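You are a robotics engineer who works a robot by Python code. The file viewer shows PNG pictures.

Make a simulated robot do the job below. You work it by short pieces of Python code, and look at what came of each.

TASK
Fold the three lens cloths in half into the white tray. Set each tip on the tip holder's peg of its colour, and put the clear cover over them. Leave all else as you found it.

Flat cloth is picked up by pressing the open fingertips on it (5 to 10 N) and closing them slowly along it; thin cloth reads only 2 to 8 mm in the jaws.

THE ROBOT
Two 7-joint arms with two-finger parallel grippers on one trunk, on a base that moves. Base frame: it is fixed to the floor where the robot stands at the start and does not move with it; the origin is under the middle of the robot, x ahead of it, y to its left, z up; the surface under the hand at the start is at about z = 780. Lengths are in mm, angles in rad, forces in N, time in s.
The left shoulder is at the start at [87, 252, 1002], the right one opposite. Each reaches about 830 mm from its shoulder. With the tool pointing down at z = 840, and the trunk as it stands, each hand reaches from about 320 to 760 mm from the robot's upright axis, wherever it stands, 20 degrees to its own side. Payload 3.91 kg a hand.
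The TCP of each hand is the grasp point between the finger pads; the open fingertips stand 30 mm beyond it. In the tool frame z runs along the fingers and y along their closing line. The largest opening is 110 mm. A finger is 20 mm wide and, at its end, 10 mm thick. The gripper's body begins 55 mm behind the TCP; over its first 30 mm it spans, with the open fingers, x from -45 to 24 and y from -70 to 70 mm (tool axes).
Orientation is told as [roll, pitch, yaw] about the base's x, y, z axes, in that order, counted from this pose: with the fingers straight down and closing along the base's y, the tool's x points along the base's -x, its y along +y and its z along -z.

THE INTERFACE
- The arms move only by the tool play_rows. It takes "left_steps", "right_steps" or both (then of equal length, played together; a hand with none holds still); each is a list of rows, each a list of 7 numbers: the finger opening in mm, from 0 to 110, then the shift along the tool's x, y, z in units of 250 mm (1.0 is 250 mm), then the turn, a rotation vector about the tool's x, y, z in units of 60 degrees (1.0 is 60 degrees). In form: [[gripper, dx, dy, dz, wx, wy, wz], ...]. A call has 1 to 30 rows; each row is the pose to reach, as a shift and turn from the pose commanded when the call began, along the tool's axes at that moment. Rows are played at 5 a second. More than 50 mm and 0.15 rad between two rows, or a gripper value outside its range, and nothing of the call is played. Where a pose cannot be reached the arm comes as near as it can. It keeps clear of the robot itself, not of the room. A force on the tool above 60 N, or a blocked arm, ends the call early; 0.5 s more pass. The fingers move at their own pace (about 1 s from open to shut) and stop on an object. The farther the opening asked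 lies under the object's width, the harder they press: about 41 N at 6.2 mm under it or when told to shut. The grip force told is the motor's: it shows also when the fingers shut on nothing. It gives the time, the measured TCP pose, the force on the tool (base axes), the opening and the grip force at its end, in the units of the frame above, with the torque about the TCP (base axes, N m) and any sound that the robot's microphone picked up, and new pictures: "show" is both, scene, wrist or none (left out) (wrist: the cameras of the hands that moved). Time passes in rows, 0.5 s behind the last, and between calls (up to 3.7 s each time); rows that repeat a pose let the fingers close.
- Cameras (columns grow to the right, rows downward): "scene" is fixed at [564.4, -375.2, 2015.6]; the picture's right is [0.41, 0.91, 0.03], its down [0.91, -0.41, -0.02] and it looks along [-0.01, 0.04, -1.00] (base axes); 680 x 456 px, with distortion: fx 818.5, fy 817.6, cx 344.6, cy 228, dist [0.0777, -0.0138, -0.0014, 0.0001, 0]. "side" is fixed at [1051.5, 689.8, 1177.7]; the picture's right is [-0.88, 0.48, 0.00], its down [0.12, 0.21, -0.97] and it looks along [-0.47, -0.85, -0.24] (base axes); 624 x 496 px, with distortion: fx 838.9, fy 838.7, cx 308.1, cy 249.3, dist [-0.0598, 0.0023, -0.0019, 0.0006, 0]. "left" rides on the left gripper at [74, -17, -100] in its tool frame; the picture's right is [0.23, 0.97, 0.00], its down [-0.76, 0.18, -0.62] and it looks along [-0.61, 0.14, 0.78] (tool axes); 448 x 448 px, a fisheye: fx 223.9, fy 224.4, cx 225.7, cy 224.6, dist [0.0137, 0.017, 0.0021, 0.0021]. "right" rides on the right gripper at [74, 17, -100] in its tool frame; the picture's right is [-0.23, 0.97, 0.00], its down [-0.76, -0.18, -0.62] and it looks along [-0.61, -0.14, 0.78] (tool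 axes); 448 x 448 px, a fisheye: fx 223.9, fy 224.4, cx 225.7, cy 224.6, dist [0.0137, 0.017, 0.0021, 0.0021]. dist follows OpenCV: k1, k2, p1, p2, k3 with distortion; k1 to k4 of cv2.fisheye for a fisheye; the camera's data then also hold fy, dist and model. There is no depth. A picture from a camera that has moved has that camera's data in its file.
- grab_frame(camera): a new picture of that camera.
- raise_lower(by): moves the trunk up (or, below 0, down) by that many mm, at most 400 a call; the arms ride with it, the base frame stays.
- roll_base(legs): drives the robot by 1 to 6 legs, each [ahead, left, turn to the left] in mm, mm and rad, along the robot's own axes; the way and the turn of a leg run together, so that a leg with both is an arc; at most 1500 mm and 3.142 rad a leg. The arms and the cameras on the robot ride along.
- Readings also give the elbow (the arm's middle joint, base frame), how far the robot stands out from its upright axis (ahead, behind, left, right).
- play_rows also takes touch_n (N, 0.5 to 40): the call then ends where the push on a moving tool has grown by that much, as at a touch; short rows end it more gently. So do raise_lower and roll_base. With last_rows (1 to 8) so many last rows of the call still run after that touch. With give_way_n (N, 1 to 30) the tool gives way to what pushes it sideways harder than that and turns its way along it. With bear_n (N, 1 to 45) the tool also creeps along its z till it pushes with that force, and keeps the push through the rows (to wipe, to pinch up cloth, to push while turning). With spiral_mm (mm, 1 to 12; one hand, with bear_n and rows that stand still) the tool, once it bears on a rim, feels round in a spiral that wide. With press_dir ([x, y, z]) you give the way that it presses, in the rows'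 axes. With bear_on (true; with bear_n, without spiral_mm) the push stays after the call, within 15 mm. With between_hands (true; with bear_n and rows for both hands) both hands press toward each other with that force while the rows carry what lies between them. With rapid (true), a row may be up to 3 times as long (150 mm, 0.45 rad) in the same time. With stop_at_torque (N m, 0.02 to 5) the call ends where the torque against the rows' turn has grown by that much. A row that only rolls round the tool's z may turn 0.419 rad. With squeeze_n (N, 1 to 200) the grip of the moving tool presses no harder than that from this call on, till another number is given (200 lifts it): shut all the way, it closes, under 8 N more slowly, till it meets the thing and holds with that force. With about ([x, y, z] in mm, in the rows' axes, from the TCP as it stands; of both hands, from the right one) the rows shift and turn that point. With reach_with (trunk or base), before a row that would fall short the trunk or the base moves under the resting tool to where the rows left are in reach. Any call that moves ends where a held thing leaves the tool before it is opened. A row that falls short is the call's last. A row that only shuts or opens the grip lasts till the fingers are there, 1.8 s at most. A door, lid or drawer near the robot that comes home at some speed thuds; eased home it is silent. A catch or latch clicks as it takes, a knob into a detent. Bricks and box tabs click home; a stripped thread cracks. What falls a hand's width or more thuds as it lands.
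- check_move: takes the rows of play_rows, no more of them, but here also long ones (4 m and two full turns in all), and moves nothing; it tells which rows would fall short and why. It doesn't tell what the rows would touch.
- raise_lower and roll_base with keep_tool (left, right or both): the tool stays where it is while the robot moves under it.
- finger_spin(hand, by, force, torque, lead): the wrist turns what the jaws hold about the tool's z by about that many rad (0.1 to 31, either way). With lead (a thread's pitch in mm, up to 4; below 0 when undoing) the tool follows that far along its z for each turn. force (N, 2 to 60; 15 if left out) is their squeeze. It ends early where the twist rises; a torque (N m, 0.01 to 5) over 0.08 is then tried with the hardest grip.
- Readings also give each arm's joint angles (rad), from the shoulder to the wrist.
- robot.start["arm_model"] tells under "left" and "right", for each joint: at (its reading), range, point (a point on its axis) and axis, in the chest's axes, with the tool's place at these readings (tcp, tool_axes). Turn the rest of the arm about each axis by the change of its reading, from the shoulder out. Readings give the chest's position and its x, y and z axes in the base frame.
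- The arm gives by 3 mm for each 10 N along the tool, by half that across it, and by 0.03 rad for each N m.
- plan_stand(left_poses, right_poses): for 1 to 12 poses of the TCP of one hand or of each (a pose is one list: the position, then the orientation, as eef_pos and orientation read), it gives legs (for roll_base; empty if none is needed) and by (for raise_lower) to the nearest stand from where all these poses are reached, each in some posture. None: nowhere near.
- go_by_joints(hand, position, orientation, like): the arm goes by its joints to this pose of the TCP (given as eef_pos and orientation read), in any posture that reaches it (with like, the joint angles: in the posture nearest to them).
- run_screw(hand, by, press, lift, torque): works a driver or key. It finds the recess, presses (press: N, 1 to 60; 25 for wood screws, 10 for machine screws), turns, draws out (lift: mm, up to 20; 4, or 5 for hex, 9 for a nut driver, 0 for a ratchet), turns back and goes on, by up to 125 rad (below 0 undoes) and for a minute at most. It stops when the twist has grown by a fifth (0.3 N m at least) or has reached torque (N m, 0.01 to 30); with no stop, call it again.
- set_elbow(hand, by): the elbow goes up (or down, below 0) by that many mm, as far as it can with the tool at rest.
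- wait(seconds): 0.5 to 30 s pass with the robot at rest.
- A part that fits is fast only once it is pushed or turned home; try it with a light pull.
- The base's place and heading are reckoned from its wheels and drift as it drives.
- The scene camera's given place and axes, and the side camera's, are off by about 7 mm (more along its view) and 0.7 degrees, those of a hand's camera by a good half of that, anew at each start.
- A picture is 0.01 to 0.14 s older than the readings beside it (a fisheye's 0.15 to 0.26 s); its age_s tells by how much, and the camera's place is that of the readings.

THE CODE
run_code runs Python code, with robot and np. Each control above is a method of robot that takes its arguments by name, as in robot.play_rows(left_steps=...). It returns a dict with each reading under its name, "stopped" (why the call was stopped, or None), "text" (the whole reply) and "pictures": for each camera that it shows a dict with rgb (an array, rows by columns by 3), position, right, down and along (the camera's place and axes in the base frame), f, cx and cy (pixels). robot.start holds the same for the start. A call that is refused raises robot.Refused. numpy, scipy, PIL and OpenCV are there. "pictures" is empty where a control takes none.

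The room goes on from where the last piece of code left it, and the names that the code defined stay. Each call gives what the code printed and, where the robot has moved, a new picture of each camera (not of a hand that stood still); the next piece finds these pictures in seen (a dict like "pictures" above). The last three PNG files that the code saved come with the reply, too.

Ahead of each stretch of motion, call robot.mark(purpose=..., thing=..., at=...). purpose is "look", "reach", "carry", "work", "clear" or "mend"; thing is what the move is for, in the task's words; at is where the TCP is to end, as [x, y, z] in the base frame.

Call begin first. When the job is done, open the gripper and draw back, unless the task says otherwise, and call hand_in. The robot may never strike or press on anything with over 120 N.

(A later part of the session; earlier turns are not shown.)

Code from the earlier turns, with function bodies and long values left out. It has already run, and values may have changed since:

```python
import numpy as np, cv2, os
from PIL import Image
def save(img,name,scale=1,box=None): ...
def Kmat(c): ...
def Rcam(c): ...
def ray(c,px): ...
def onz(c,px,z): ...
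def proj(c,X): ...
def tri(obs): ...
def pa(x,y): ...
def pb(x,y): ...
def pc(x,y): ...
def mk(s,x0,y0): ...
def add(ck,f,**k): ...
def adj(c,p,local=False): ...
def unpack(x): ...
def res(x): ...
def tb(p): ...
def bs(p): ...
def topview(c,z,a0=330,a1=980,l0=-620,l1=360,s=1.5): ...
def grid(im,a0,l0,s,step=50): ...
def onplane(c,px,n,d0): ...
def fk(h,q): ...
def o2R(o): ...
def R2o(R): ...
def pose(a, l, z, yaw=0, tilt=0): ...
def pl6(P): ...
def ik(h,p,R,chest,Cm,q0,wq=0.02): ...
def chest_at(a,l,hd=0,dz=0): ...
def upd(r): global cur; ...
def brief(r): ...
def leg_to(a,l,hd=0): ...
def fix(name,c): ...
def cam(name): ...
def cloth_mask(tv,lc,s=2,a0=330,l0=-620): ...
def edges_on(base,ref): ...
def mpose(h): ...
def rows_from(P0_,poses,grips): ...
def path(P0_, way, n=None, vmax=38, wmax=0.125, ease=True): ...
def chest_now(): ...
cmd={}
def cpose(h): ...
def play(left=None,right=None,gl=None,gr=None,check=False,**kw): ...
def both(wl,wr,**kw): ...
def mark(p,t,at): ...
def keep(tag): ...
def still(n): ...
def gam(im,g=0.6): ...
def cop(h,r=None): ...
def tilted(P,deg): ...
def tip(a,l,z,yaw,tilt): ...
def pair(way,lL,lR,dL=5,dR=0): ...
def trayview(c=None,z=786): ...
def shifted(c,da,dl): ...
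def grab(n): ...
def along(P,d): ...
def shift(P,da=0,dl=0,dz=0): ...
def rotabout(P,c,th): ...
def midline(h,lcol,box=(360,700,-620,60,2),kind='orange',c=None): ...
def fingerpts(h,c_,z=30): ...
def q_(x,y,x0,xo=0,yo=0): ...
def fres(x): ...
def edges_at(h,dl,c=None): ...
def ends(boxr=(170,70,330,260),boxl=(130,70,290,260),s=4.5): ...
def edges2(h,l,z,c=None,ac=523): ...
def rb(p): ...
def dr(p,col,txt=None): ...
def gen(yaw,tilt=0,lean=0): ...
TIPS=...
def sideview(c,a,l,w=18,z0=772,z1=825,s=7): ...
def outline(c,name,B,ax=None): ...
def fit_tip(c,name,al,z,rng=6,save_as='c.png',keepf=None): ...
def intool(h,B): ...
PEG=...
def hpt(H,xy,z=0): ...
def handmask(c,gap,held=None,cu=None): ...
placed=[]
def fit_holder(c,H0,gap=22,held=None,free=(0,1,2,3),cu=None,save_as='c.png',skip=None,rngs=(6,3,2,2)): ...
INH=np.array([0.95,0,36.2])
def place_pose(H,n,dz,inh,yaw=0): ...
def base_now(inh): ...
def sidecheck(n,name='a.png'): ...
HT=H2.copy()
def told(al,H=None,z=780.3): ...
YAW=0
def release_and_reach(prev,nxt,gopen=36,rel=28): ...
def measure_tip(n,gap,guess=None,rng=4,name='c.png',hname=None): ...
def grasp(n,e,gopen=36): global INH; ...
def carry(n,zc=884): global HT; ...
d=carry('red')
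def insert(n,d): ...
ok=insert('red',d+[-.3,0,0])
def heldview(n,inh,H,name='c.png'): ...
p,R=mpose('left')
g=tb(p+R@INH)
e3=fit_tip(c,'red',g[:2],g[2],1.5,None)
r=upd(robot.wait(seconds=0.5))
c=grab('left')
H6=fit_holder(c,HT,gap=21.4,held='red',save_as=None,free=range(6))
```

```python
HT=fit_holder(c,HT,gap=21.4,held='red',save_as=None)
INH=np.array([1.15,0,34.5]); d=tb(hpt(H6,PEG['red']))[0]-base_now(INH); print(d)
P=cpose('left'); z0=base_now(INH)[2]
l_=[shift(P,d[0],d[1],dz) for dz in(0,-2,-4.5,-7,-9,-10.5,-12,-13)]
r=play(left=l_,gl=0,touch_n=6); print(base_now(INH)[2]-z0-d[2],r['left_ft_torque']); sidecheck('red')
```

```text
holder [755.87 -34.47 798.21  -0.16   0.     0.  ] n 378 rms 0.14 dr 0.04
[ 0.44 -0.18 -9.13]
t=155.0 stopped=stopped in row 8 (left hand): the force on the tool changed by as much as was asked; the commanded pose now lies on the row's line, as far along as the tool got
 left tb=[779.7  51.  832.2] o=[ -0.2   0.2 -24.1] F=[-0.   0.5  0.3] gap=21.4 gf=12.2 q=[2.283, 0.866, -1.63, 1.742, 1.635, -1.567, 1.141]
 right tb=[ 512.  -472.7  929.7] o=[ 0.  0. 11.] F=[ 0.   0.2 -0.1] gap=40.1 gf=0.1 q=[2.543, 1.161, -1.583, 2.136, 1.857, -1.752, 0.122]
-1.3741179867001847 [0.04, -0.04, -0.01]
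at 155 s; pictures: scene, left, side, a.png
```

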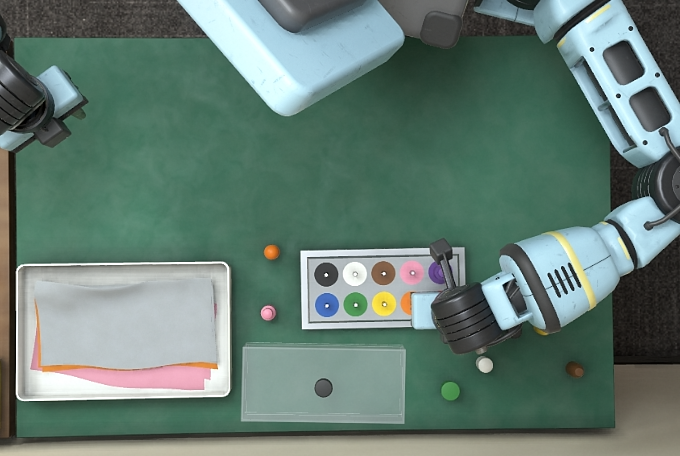

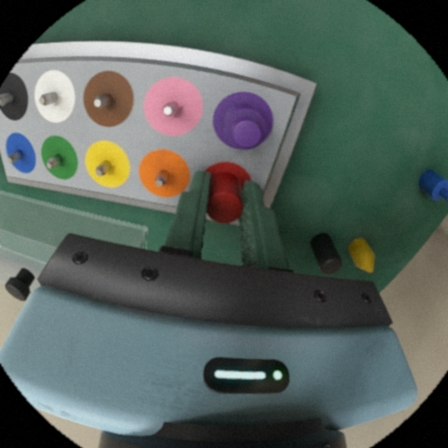

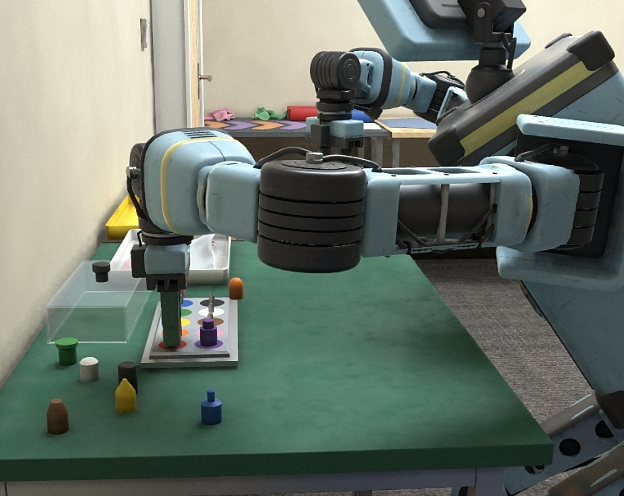

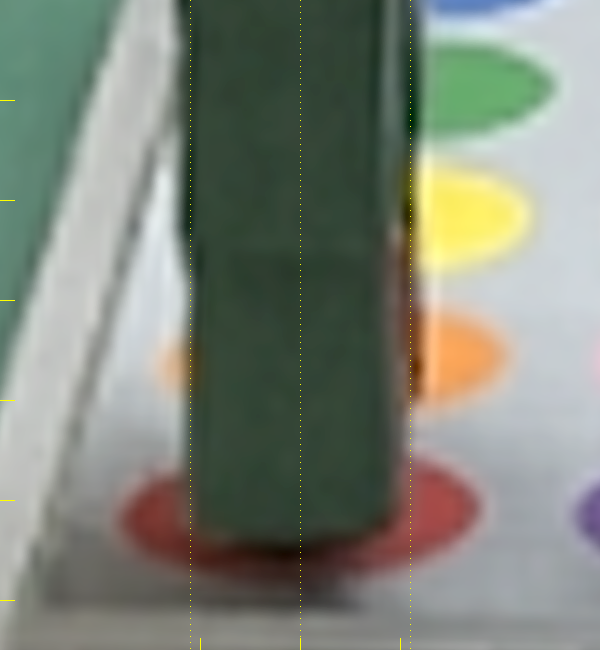

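```python
def chk(l_,g):
    g=[g]*len(l_) if np.ndim(g)==0 else g
    t=robot.check_move(left_steps=rows_from(cpose('left'),l_,g))['text']; assert 'every row' in t,t
def release_and_reach(prev,nxt,gopen=36,rel=28):
    cmd.clear(); P=cpose('left')
    mark('clear',prev+' tip',shift(P,0,0,32)[0])
    t_=told(TIPS[nxt]); p=tb(P[0]); dist=np.hypot(*(t_[:2]-p[:2])); u=(t_[:2]-p[:2])/dist
    r=play(left=[P,shift(P,0,0,10),shift(P,0,0,32)],gl=rel); placed.append(prev)
    mark('reach',nxt+' tip',bs([t_[0],t_[1],t_[2]+36]))
    w=[pose(*(p[:2]+u*min(25,dist*.25)),884,YAW),pose(*(t_[:2]-u*min(25,dist*.25)),880,YAW),pose(t_[0],t_[1],854,YAW)]
    l_=path(cpose('left'),w); l_+=l_[-1:]; g=[rel]+[gopen]*(len(l_)-1); chk(l_,g)
    return play(left=l_,gl=g)
def grasp(n,e,gopen=36):
    global INH
    l_=path(cpose('left'),[pose(e[0],e[1],e[2]+55,YAW),pose(e[0],e[1],e[2]+36,YAW)],vmax=20); l_+=l_[-1:]
    r=play(left=l_,gl=gopen); assert r['stopped'] is None
    e2,t2=measure_tip(n,gopen,guess=e[:2],rng=1.5,name='c.png')
    INH=intool('left',bs(e2)); print('in hand',INH); INH[1]=0
    r=play(left=[cpose('left')]*2,gl=0,squeeze_n=15)
    assert 19<r['left_finger_gap']<30
def carry(n,zc=886):
    global HT
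    P=place_pose(HT,n,16,INH,YAW); t_=tb(P[0]); p=tb(cpose('left')[0]); dist=np.hypot(*(t_[:2]-p[:2])); u=(t_[:2]-p[:2])/dist
    mark('carry',n+' tip',P[0]-[0,0,16])
    w=[pose(p[0],p[1],860,YAW),pose(*(p[:2]+u*min(25,dist*.25)),zc,YAW),pose(*(t_[:2]-u*min(14,dist*.25)),zc,YAW),shift(P,0,0,20),P]
    l_=path(cpose('left'),w,vmax=34); l_+=l_[-1:]; chk(l_,0)
    r=play(left=l_,gl=0); assert r['stopped'] is None
    c=grab('left'); HT=fit_holder(c,HT,gap=r['left_finger_gap'],held=n,save_as='b.png')
    H6=fit_holder(c,HT,gap=r['left_finger_gap'],held=n,save_as=None,free=range(6),rngs=(2,2))
    d=tb(hpt(H6,PEG[n]))[0]-base_now(INH); print('peg minus tip',d,'(4 dof)',tb(hpt(HT,PEG[n]))[0]-base_now(INH)); sidecheck(n)
    return d
def insert(n,d):
    P=cpose('left'); z0=base_now(INH)[2]; D_=d[2]
    l_=[shift(P,d[0],d[1],dz) for dz in(-1.5,-4.5,-7.5,-10.5,D_+3,D_+1,D_-1,D_-2.5,D_-4,D_-5)]
    r=play(left=l_,gl=0,touch_n=6); left=base_now(INH)[2]-z0-D_
    print(n,'height over disc %.1f'%left)
    return r['stopped'] is not None and -3.5<left<2
r=release_and_reach('red','green',gopen=42)
e,t2=measure_tip('green',42,hname='b.png')
```

```text
t=156.3 stopped=None
 left tb=[780.3  50.3 864. ] o=[ -0.3   0.3 -24.1] F=[-0.2 -0.3 -0.4] gap=28.2 gf=0.1 q=[2.325, 0.859, -1.595, 1.728, 1.674, -1.63, 1.14]
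 right tb=[ 512.1 -472.7  929.6] o=[ 0.  0. 11.] F=[ 0.1  0.1 -0.1] gap=40.1 gf=0.1 q=[2.543, 1.159, -1.583, 2.138, 1.857, -1.752, 0.122]
t=158.0 stopped=None
 left tb=[909.8  58.7 853.2] o=[ -0.1   0.4 -24.1] F=[-0.3 -0.1  0. ] gap=42.2 gf=0.1 q=[2.283, 0.595, -1.607, 1.035, 1.634, -1.625, 0.707]
 right tb=[ 512.  -472.6  929.7] o=[ 0.  0. 11.] F=[ 0.1 -0.1 -0.1] gap=40.1 gf=0.0 q=[2.543, 1.159, -1.583, 2.136, 1.857, -1.754, 0.122]
holder [709.33  14.46 825.98 -51.26   0.     0.  ] n 0 rms 0.00 dr 0.00
holder [709.33  14.46 825.98 -51.26   0.     0.  ] n 0 rms 0.00 dr 0.00
green expected [908.52  59.49 779.51] by holder [878.31 -45.32 807.28] by outline [880.88 -41.64]
at 158 s; pictures: scene, left, side, b.png, c.png
```

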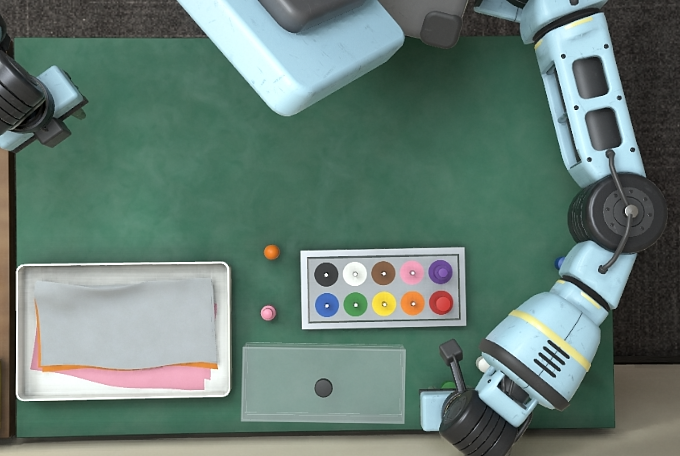

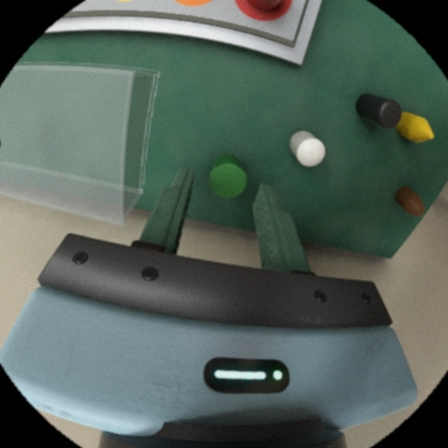

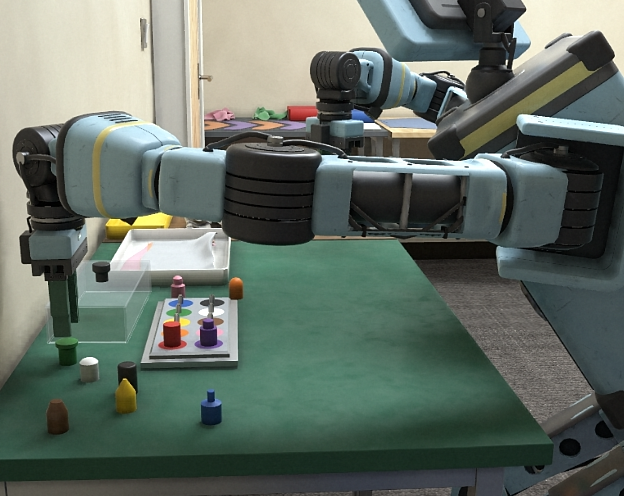

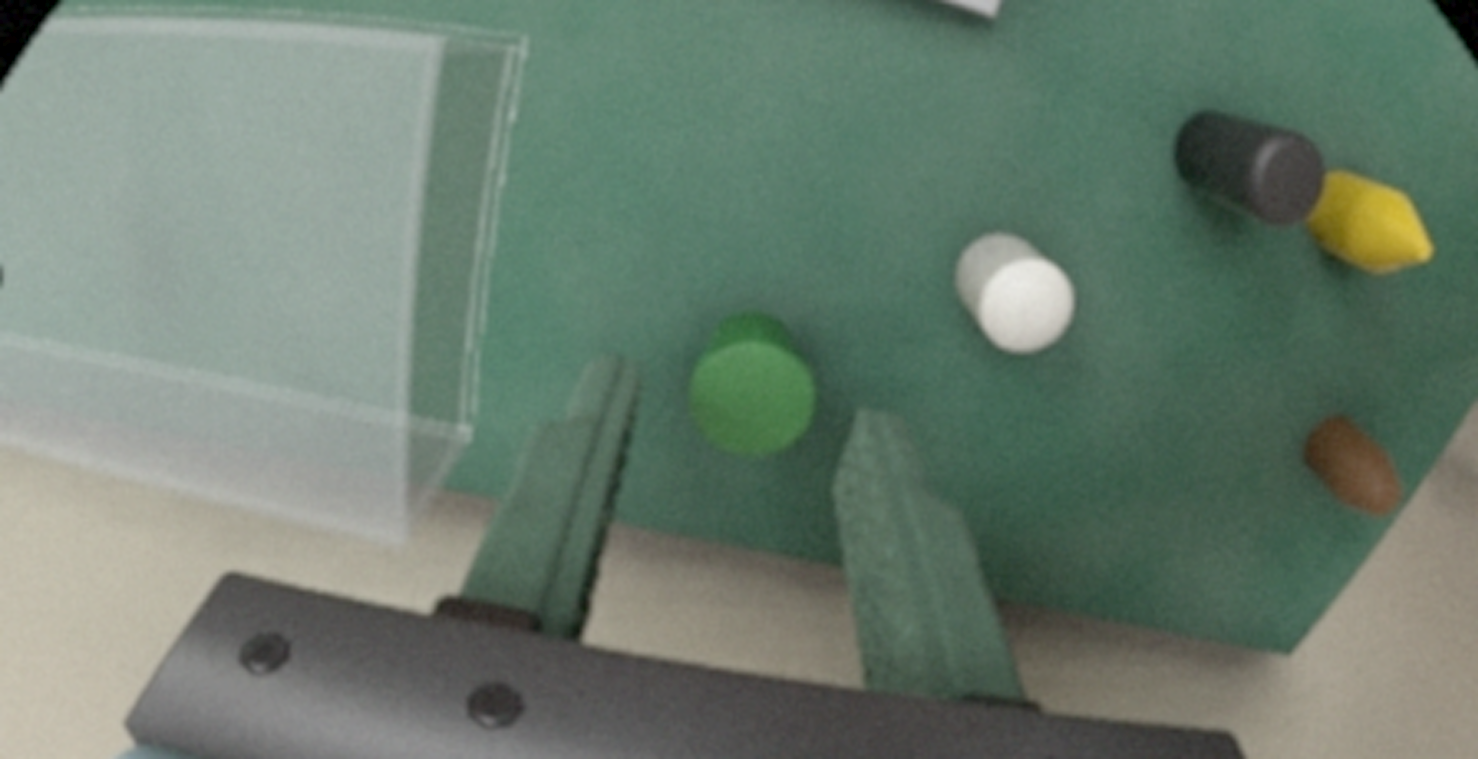

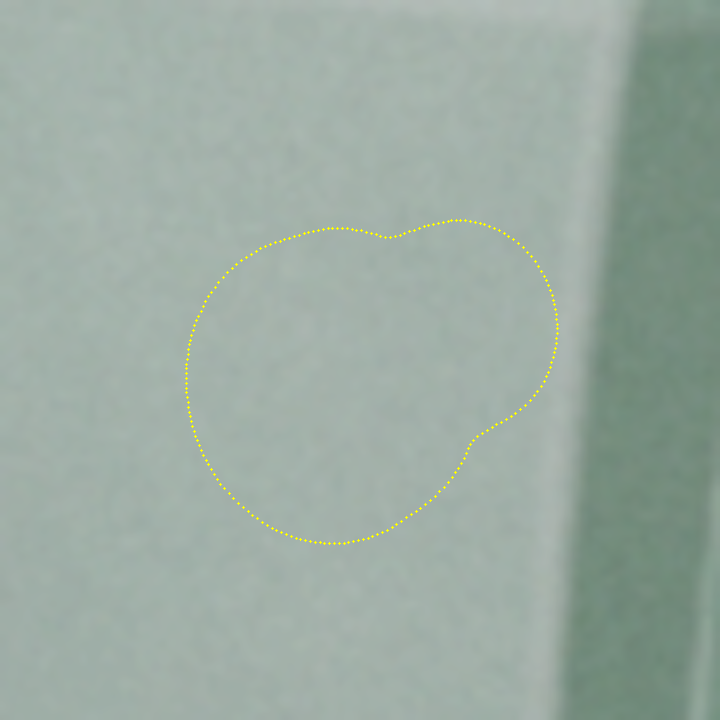

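```python
keep('hover green')
c=grab('left')
for z in(778,780,782):
    E={n:fit_tip(c,n,told(TIPS[n])[:2],z,4,None) for n in('green','white','black','brown')}
    print(z,{n:np.round(E[n]-told(TIPS[n])[:2],1).tolist() for n in E})
def measure_tip(n,gap,guess=None,rng=4,name='c.png',hname=None,z=None):
    c=grab('left'); t_=told(TIPS[n]); t2=t_
    if z is None:
        z=779.8
        if TIPS[n][0]<820 and n!='blue' and n!='yellow':
            try:
                Hh=fit_holder(c,HT,gap=gap,save_as=None); Hh=fit_holder(c,Hh,gap=gap,free=range(6),save_as=hname,rngs=(2,2)); t3=told(TIPS[n],Hh)
                if np.abs(t3-t_).max()<5: t2=t3; z=(t3[2]+779.8)/2
            except Exception as ex: print(ex)
    m=cv2.dilate(handmask(c,gap),np.ones((5,5),np.uint8))
    e=fit_tip(c,n,t2[:2] if guess is None else guess,z,rng,name,keepf=lambda u:m[u[:,1].astype(int),u[:,0].astype(int)]==0)
    print(n,'expected',t_,'by holder',t2,'by outline',e)
    assert np.hypot(*(e-t_[:2]))<7
    return np.r_[e,z],t2
e,t2=measure_tip('green',42)
```

```text
778 {'green': [2.6, 1.3], 'white': [1.9, 2.6], 'black': [1.0, 3.6], 'brown': [2.2, 6.4]}
780 {'green': [1.6, 1.1], 'white': [1.5, 1.7], 'black': [1.3, 2.1], 'brown': [1.6, 3.6]}
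782 {'green': [0.6, 0.9], 'white': [1.0, 0.7], 'black': [1.5, 0.7], 'brown': [1.0, 0.9]}
green expected [908.52  59.49 779.51] by holder [908.52  59.49 779.51] by outline [910.19  60.64]
at 158 s; pictures: c.png
```

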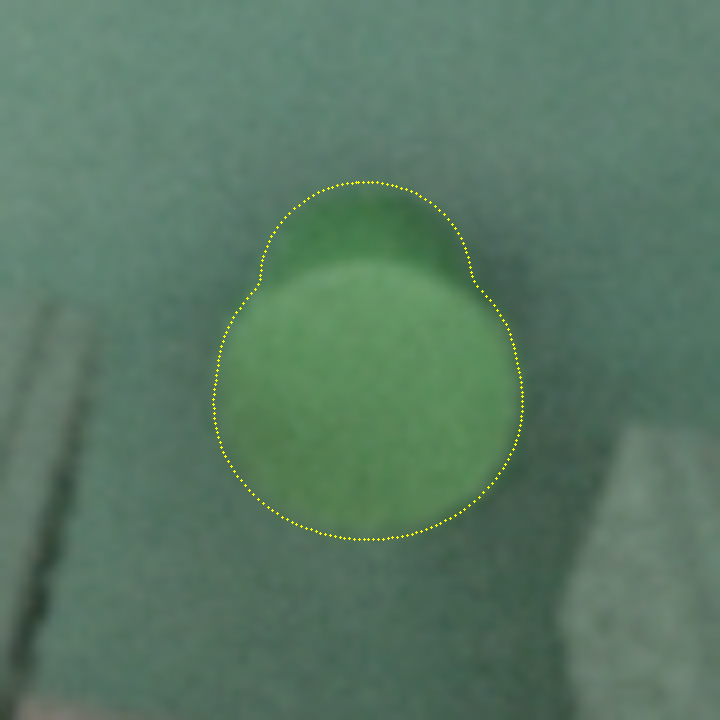

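```python
def ztab(n): return 779.6+(TIPS[n][0]-720)*.007+(TIPS[n][1]-50)*.004
_mt=measure_tip
def measure_tip(n,gap,**k): k.setdefault('z',ztab(n)); return _mt(n,gap,**k)
e,t2=measure_tip('green',42,name=None)
grasp('green',e,42); d=carry('green')
```

```text
green expected [908.52  59.49 779.51] by holder [908.52  59.49 779.51] by outline [909.66  60.47]
t=159.2 stopped=None
 left tb=[910.7  59.9 816. ] o=[  0.    0.3 -24.1] F=[-0.3 -0.3  0.1] gap=42.2 gf=0.1 q=[2.218, 0.6, -1.606, 1.042, 1.604, -1.567, 0.707]
 right tb=[ 512.1 -472.7  929.7] o=[ 0.  0. 11.] F=[ 0.4 -0.1 -0.2] gap=40.1 gf=0.0 q=[2.543, 1.161, -1.583, 2.136, 1.857, -1.754, 0.122]
green expected [908.52  59.49 779.51] by holder [908.52  59.49 779.51] by outline [908.58  61.07]
in hand [ 1.93  1.2  35.14]
t=161.1 stopped=None
 left tb=[909.8  59.9 816. ] o=[  0.    0.3 -24.5] F=[-0.5 -0.3  0. ] gap=26.5 gf=12.1 q=[2.218, 0.604, -1.606, 1.047, 1.604, -1.567, 0.705]
 right tb=[ 512.  -472.6  929.7] o=[ 0.  0. 11.] F=[ 0.3 -0.1 -0.1] gap=40.1 gf=0.0 q=[2.543, 1.159, -1.583, 2.136, 1.857, -1.754, 0.122]
t=163.5 stopped=None
 left tb=[779.9 -78.3 849. ] o=[ -0.1   0.1 -24.5] F=[-0.4 -0.3  0.1] gap=26.5 gf=12.1 q=[2.297, 0.511, -1.613, 1.524, 1.663, -1.583, 1.272]
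 right tb=[ 512.  -472.7  929.8] o=[ 0.  0. 11.] F=[ 0.2 -0.2 -0.2] gap=40.1 gf=0.0 q=[2.541, 1.161, -1.585, 2.138, 1.855, -1.752, 0.122]
holder [755.77 -36.24 798.46  -0.12   0.     0.  ] n 388 rms 0.13 dr -0.02
holder [755.81 -36.27 798.35  -0.06   0.32  -0.27] n 388 rms 0.10 dr -0.00
peg minus tip [  0.61  -0.57 -15.65] (4 dof) [  0.53  -0.56 -15.41]
at 164 s; pictures: scene, left, side, c.png, b.png, a.png
```

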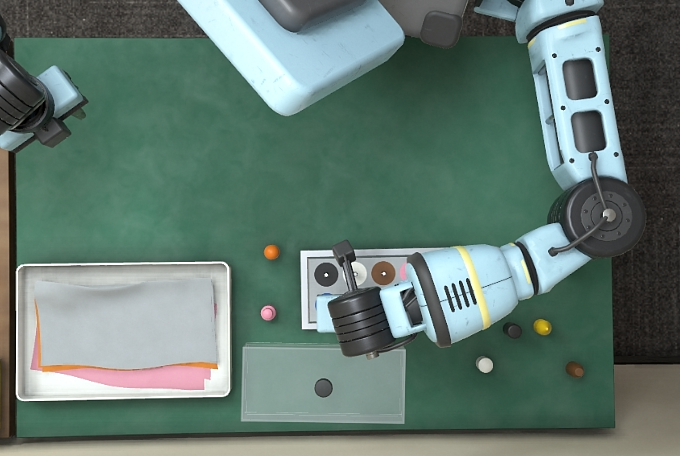

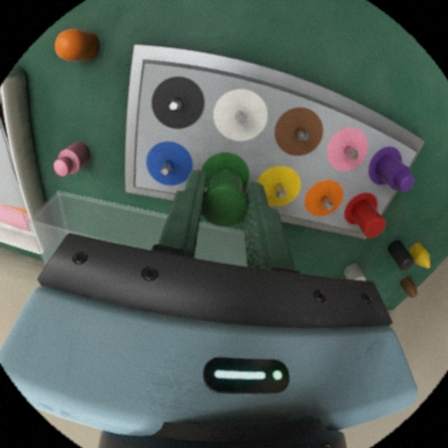

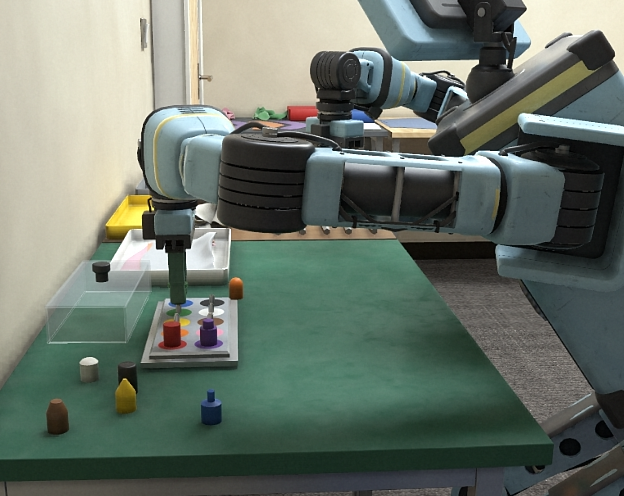

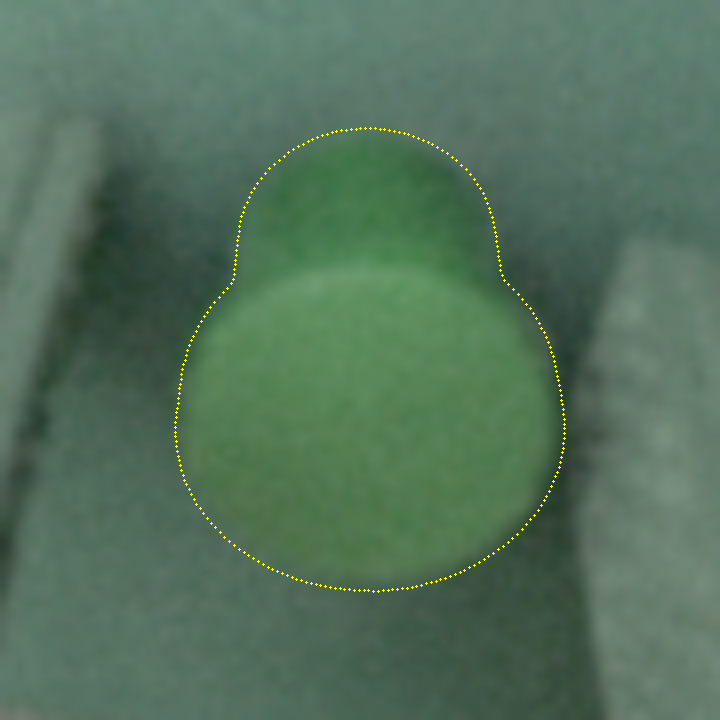

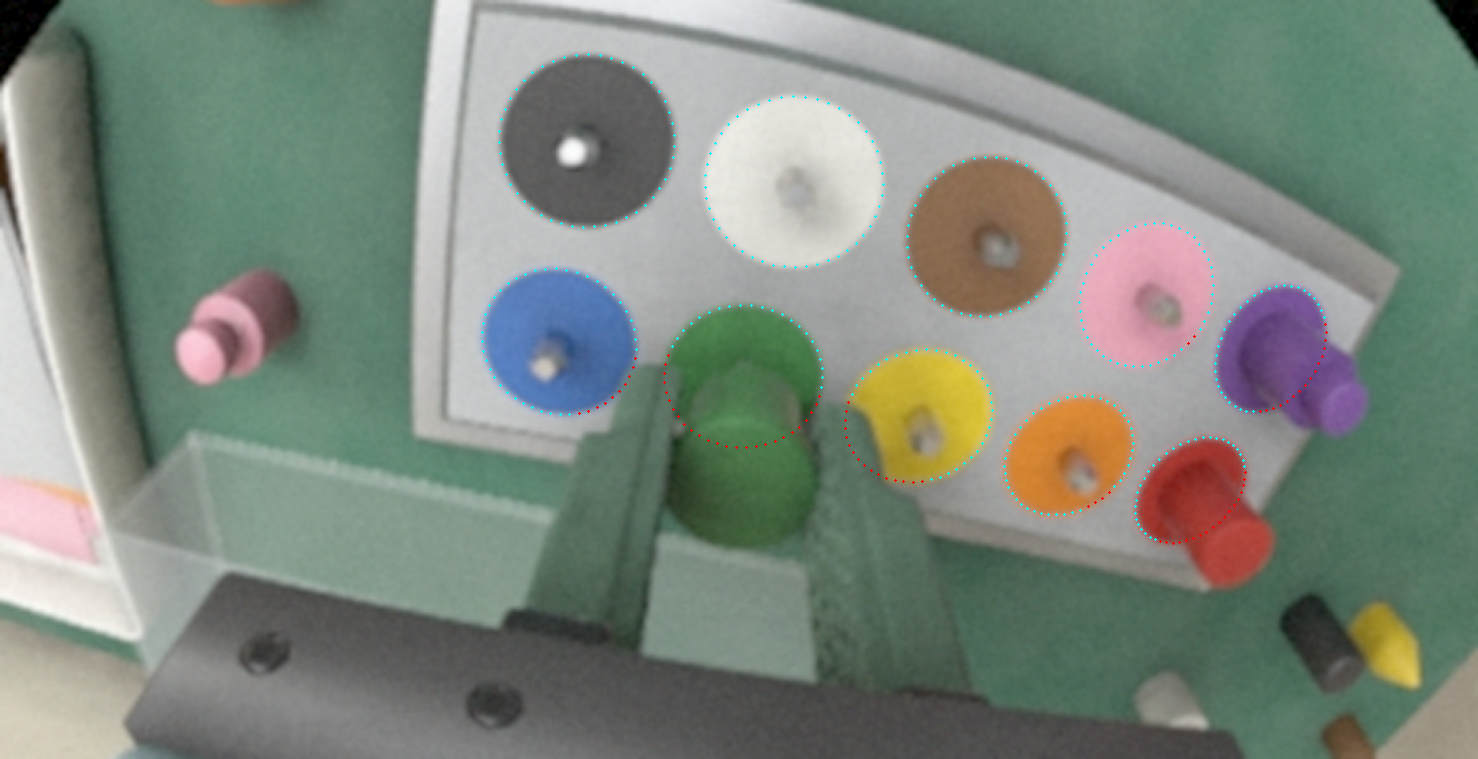

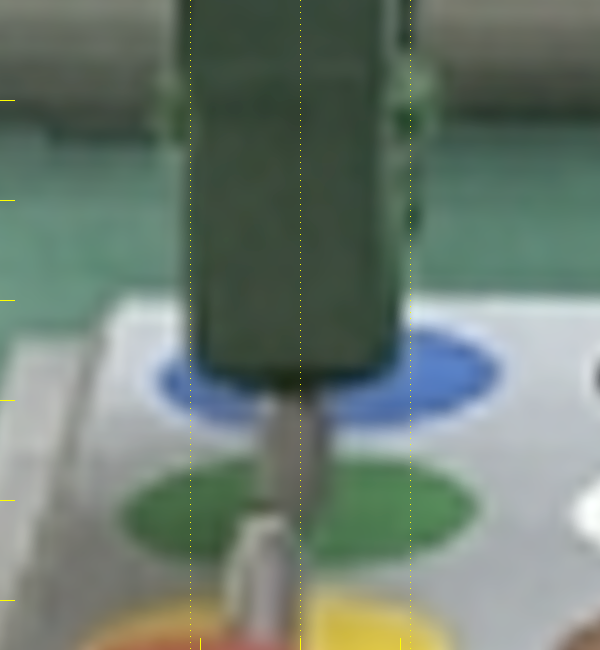

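```python
def grasp(n,e,gopen=36):
    global INH
    l_=path(cpose('left'),[pose(e[0],e[1],e[2]+55,YAW),pose(e[0],e[1],e[2]+36,YAW)],vmax=20); l_+=l_[-1:]
    r=play(left=l_,gl=gopen); assert r['stopped'] is None
    e2,t2=measure_tip(n,gopen,guess=e[:2],rng=1.5,name='c.png')
    r=play(left=[cpose('left')]*2,gl=0,squeeze_n=15)
    assert 19<r['left_finger_gap']<30
    INH=intool('left',bs(e2)); c=grab('left')
    m=cv2.dilate(handmask(c,r['left_finger_gap']),np.ones((3,3),np.uint8))
    e3=fit_tip(c,n,e2[:2],e2[2],1.5,None,keepf=lambda u:m[u[:,1].astype(int),u[:,0].astype(int)]==0)
    print('in hand',INH,'held fit',intool('left',bs(np.r_[e3,e2[2]]))); INH[1]=0
def cycle(prev,d,nxt,rel=28,gopen=36):
    if not insert(prev,d): return None
    release_and_reach(prev,nxt,gopen=gopen,rel=rel)
    e,t2=measure_tip(nxt,gopen,name=None)
    grasp(nxt,e,gopen); return carry(nxt)
d=cycle('green',np.array([-.1,d[1],d[2]]),'white',rel=34)
```

```text
t=165.9 stopped=stopped in row 9 (left hand): the force on the tool changed by as much as was asked; the commanded pose now lies on the row's line, as far along as the tool got
 left tb=[780.4 -78.5 834.2] o=[ -0.1   0.1 -24.5] F=[-0.1 -0.2  0.3] gap=26.5 gf=12.1 q=[2.271, 0.511, -1.618, 1.525, 1.641, -1.564, 1.274]
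 right tb=[ 512.  -472.7  929.7] o=[ 0.  0. 11.] F=[ 0.4 -0.2 -0.1] gap=40.1 gf=0.0 q=[2.541, 1.161, -1.585, 2.138, 1.855, -1.752, 0.122]
green height over disc 0.8
t=167.2 stopped=None
 left tb=[780.5 -78.1 866.1] o=[ -0.1   0.2 -24.4] F=[-0.2 -0.2 -0.4] gap=33.7 gf=0.1 q=[2.311, 0.508, -1.583, 1.513, 1.674, -1.62, 1.269]
 right tb=[ 512.1 -472.7  929.6] o=[ 0.  0. 11.] F=[ 0.4 -0.1 -0.2] gap=40.1 gf=0.0 q=[2.541, 1.161, -1.585, 2.138, 1.855, -1.752, 0.122]
t=169.4 stopped=None
 left tb=[872.9 113.  854.2] o=[  0.1   0.2 -24. ] F=[-0.3 -0.3  0. ] gap=36.7 gf=0.2 q=[2.293, 0.817, -1.607, 1.319, 1.63, -1.628, 0.773]
 right tb=[ 512.1 -472.7  929.5] o=[ 0.1  0.  11. ] F=[ 0.4 -0.2 -0.4] gap=40.1 gf=0.0 q=[2.539, 1.161, -1.585, 2.138, 1.855, -1.751, 0.122]
white expected [872.89 112.23 779.76] by holder [872.89 112.23 779.76] by outline [873.42 115.15]
t=170.5 stopped=None
 left tb=[872.9 115.5 816.9] o=[  0.2   0.2 -24. ] F=[-0.5 -0.3  0.1] gap=36.7 gf=0.1 q=[2.225, 0.827, -1.613, 1.33, 1.597, -1.566, 0.773]
 right tb=[ 512.  -472.6  929.7] o=[ 0.  0. 11.] F=[ 0.1  0.  -0.3] gap=40.1 gf=0.2 q=[2.539, 1.161, -1.585, 2.138, 1.855, -1.751, 0.122]
white expected [872.89 112.23 779.76] by holder [872.89 112.23 779.76] by outline [871.73 115.24]
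t=172.3 stopped=None
 left tb=[872.8 115.6 816.8] o=[  0.2   0.2 -24. ] F=[-0.5 -0.4  0.1] gap=21.4 gf=12.0 q=[2.225, 0.827, -1.613, 1.33, 1.597, -1.566, 0.773]
 right tb=[ 512.  -472.6  929.6] o=[ 0.  0. 11.] F=[ 0.2 -0.2 -0.2] gap=40.1 gf=0.1 q=[2.539, 1.161, -1.585, 2.138, 1.855, -1.751, 0.122]
in hand [ 0.96 -0.42 35.96] held fit [-0.25 -0.8  35.96]
t=175.2 stopped=None
 left tb=[733.5 -78.5 850.5] o=[ -0.1   0.1 -24. ] F=[-0.2 -0.2 -0.2] gap=21.4 gf=11.7 q=[2.306, 0.553, -1.604, 1.716, 1.67, -1.58, 1.431]
 right tb=[ 512.  -472.8  929.7] o=[ 0.  0. 11.] F=[ 0.4 -0.1 -0.3] gap=40.1 gf=0.1 q=[2.541, 1.161, -1.583, 2.138, 1.857, -1.752, 0.122]
holder [755.93 -35.91 799.5   -0.12   0.     0.  ] n 254 rms 0.15 dr -0.04
holder [756.05 -35.93 799.43  -0.03   0.25  -0.53] n 255 rms 0.09 dr -0.03
peg minus tip [  0.74   0.06 -15.51] (4 dof) [  0.56   0.12 -15.03]
at 175 s; pictures: scene, left, side, c.png, b.png, a.png
```

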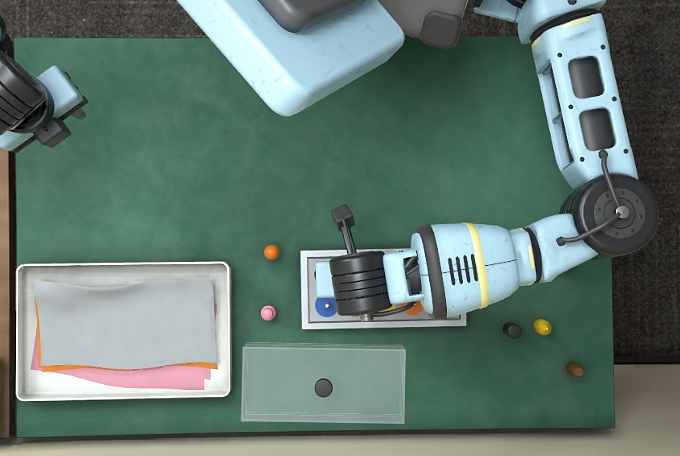

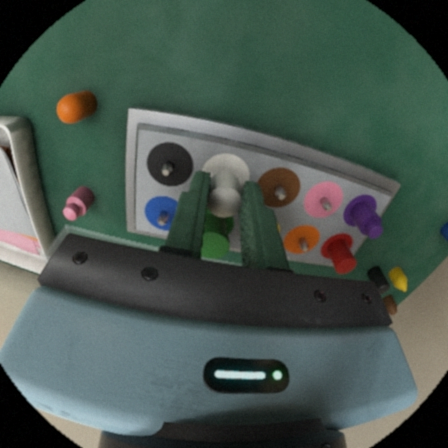

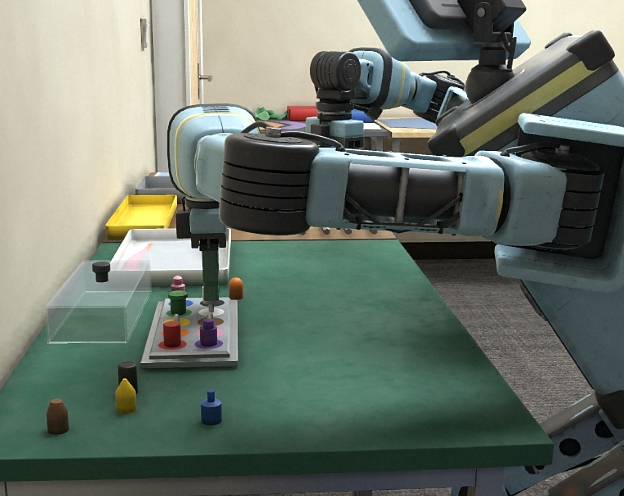

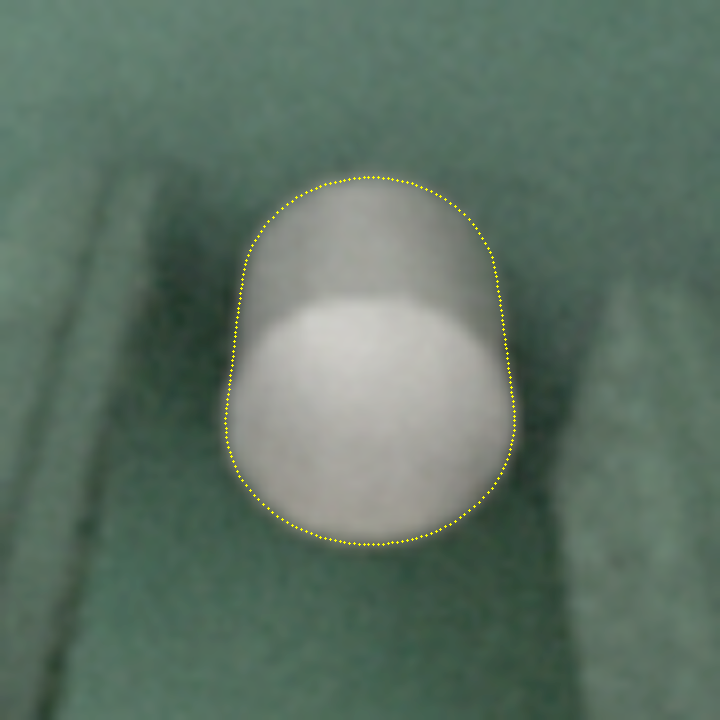

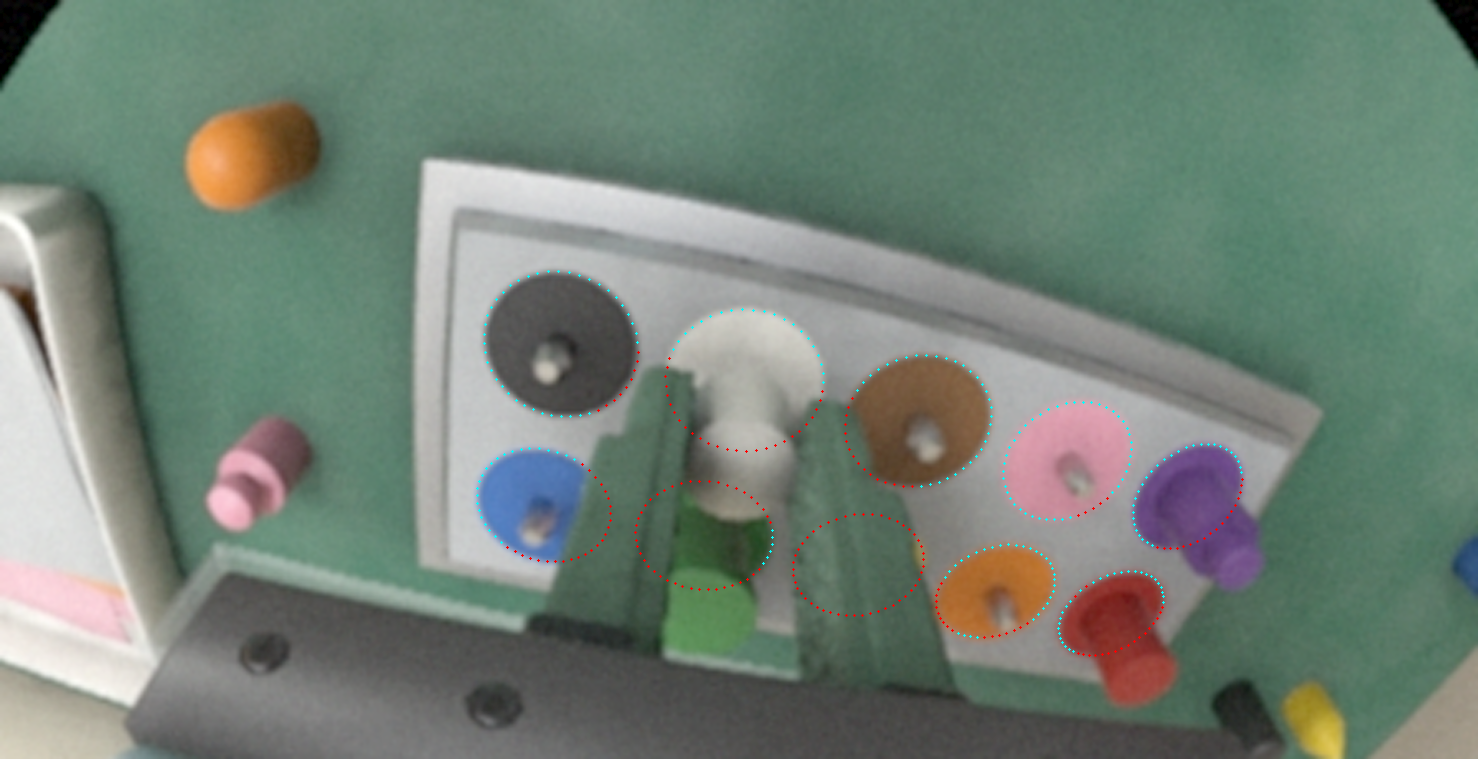

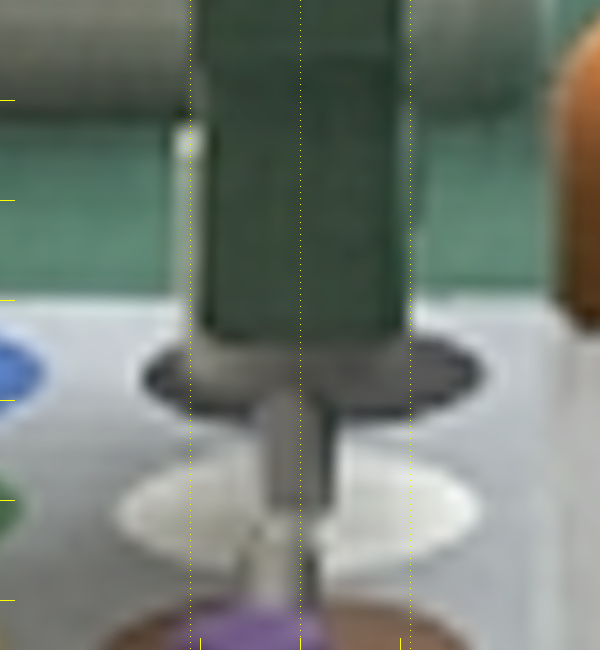

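```python
def grasp(n,e,gopen=36):
    global INH
    l_=path(cpose('left'),[pose(e[0],e[1],e[2]+55,YAW),pose(e[0],e[1],e[2]+36,YAW)],vmax=20)
    r=play(left=l_,gl=gopen); assert r['stopped'] is None
    r=play(left=[cpose('left')]*2,gl=0,squeeze_n=15)
    assert 19<r['left_finger_gap']<30
    c=grab('left'); m=cv2.dilate(handmask(c,r['left_finger_gap']),np.ones((3,3),np.uint8))
    e3=fit_tip(c,n,e[:2],e[2],1.5,'c.png',keepf=lambda u:m[u[:,1].astype(int),u[:,0].astype(int)]==0)
    INH=intool('left',bs(np.r_[e3,e[2]])); print('by hover',intool('left',bs(e)),'held fit',INH); INH[1]=-.3
d=cycle('white',np.array([-.9,.45,d[2]]),'black',gopen=34)
```

```text
t=177.7 stopped=stopped in row 10 (left hand): the force on the tool changed by as much as was asked; the commanded pose now lies on the row's line, as far along as the tool got
 left tb=[733.3 -78.5 834.8] o=[ -0.1   0.1 -24. ] F=[-0.2  0.   0.3] gap=21.4 gf=12.1 q=[2.276, 0.555, -1.613, 1.721, 1.644, -1.56, 1.433]
 right tb=[ 512.  -472.7  929.7] o=[ 0.  0. 11.] F=[ 0.2 -0.1 -0.2] gap=40.1 gf=0.1 q=[2.541, 1.161, -1.583, 2.138, 1.857, -1.752, 0.122]
white height over disc -0.2
t=178.9 stopped=None
 left tb=[733.1 -78.4 866.5] o=[ -0.1   0.1 -24. ] F=[-0.5 -0.2 -0.2] gap=28.6 gf=0.1 q=[2.318, 0.553, -1.574, 1.71, 1.688, -1.614, 1.429]
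 right tb=[ 512.  -472.7  929.7] o=[ 0.  0. 11.] F=[ 0.3 -0.1 -0.3] gap=40.1 gf=0.1 q=[2.541, 1.161, -1.585, 2.138, 1.855, -1.752, 0.122]
t=181.1 stopped=None
 left tb=[822.6 154.9 854. ] o=[  0.3   0.1 -24.2] F=[-0.2 -0.4 -0.2] gap=34.3 gf=0.1 q=[2.288, 1.023, -1.59, 1.595, 1.621, -1.639, 0.84]
 right tb=[ 512.  -472.7  929.5] o=[ 0.1  0.  11. ] F=[ 0.1 -0.2 -0.3] gap=40.1 gf=0.1 q=[2.534, 1.161, -1.588, 2.138, 1.85, -1.747, 0.122]
black expected [822.58 154.44 780.8 ] by holder [822.58 154.44 780.8 ] by outline [821.92 158.48]
t=182.3 stopped=None
 left tb=[821.8 158.6 817.5] o=[  0.3   0.  -24.2] F=[-0.5 -0.4  0. ] gap=34.3 gf=0.0 q=[2.218, 1.035, -1.6, 1.606, 1.581, -1.569, 0.838]
 right tb=[ 512.  -472.6  929.7] o=[ 0.  0. 11.] F=[ 0.2 -0.1 -0.3] gap=40.1 gf=0.0 q=[2.534, 1.161, -1.588, 2.138, 1.85, -1.747, 0.122]
t=184.1 stopped=None
 left tb=[821.8 158.6 817.4] o=[  0.3   0.  -24.2] F=[-0.2 -0.5 -0.1] gap=21.1 gf=12.2 q=[2.218, 1.037, -1.6, 1.606, 1.581, -1.569, 0.838]
 right tb=[ 512.  -472.7  929.7] o=[ 0.  0. 11.] F=[ 0.3 -0.3 -0.1] gap=40.1 gf=0.0 q=[2.534, 1.161, -1.588, 2.138, 1.85, -1.747, 0.122]
by hover [-0.12 -0.32 36.75] held fit [-0.16 -1.13 36.75]
t=187.1 stopped=None
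 left tb=[ 732.2 -120.6  851.3] o=[  0.   -0.1 -24.2] F=[-0.4 -0.1  0. ] gap=21.1 gf=12.0 q=[2.3, 0.431, -1.597, 1.618, 1.669, -1.585, 1.454]
 right tb=[ 512.  -472.6  929.8] o=[ 0.  0. 11.] F=[ 0.1 -0.3 -0.2] gap=40.1 gf=0.1 q=[2.543, 1.159, -1.583, 2.136, 1.857, -1.754, 0.122]
holder [756.   -37.3  798.19  -0.14   0.     0.  ] n 248 rms 0.12 dr -0.03
holder [756.18 -37.09 797.89  -0.11   0.17  -0.44] n 250 rms 0.09 dr -0.05
peg minus tip [  0.84  -1.38 -17.09] (4 dof) [  0.61  -1.58 -16.36]
at 187 s; pictures: scene, left, side, c.png, b.png, a.png
```

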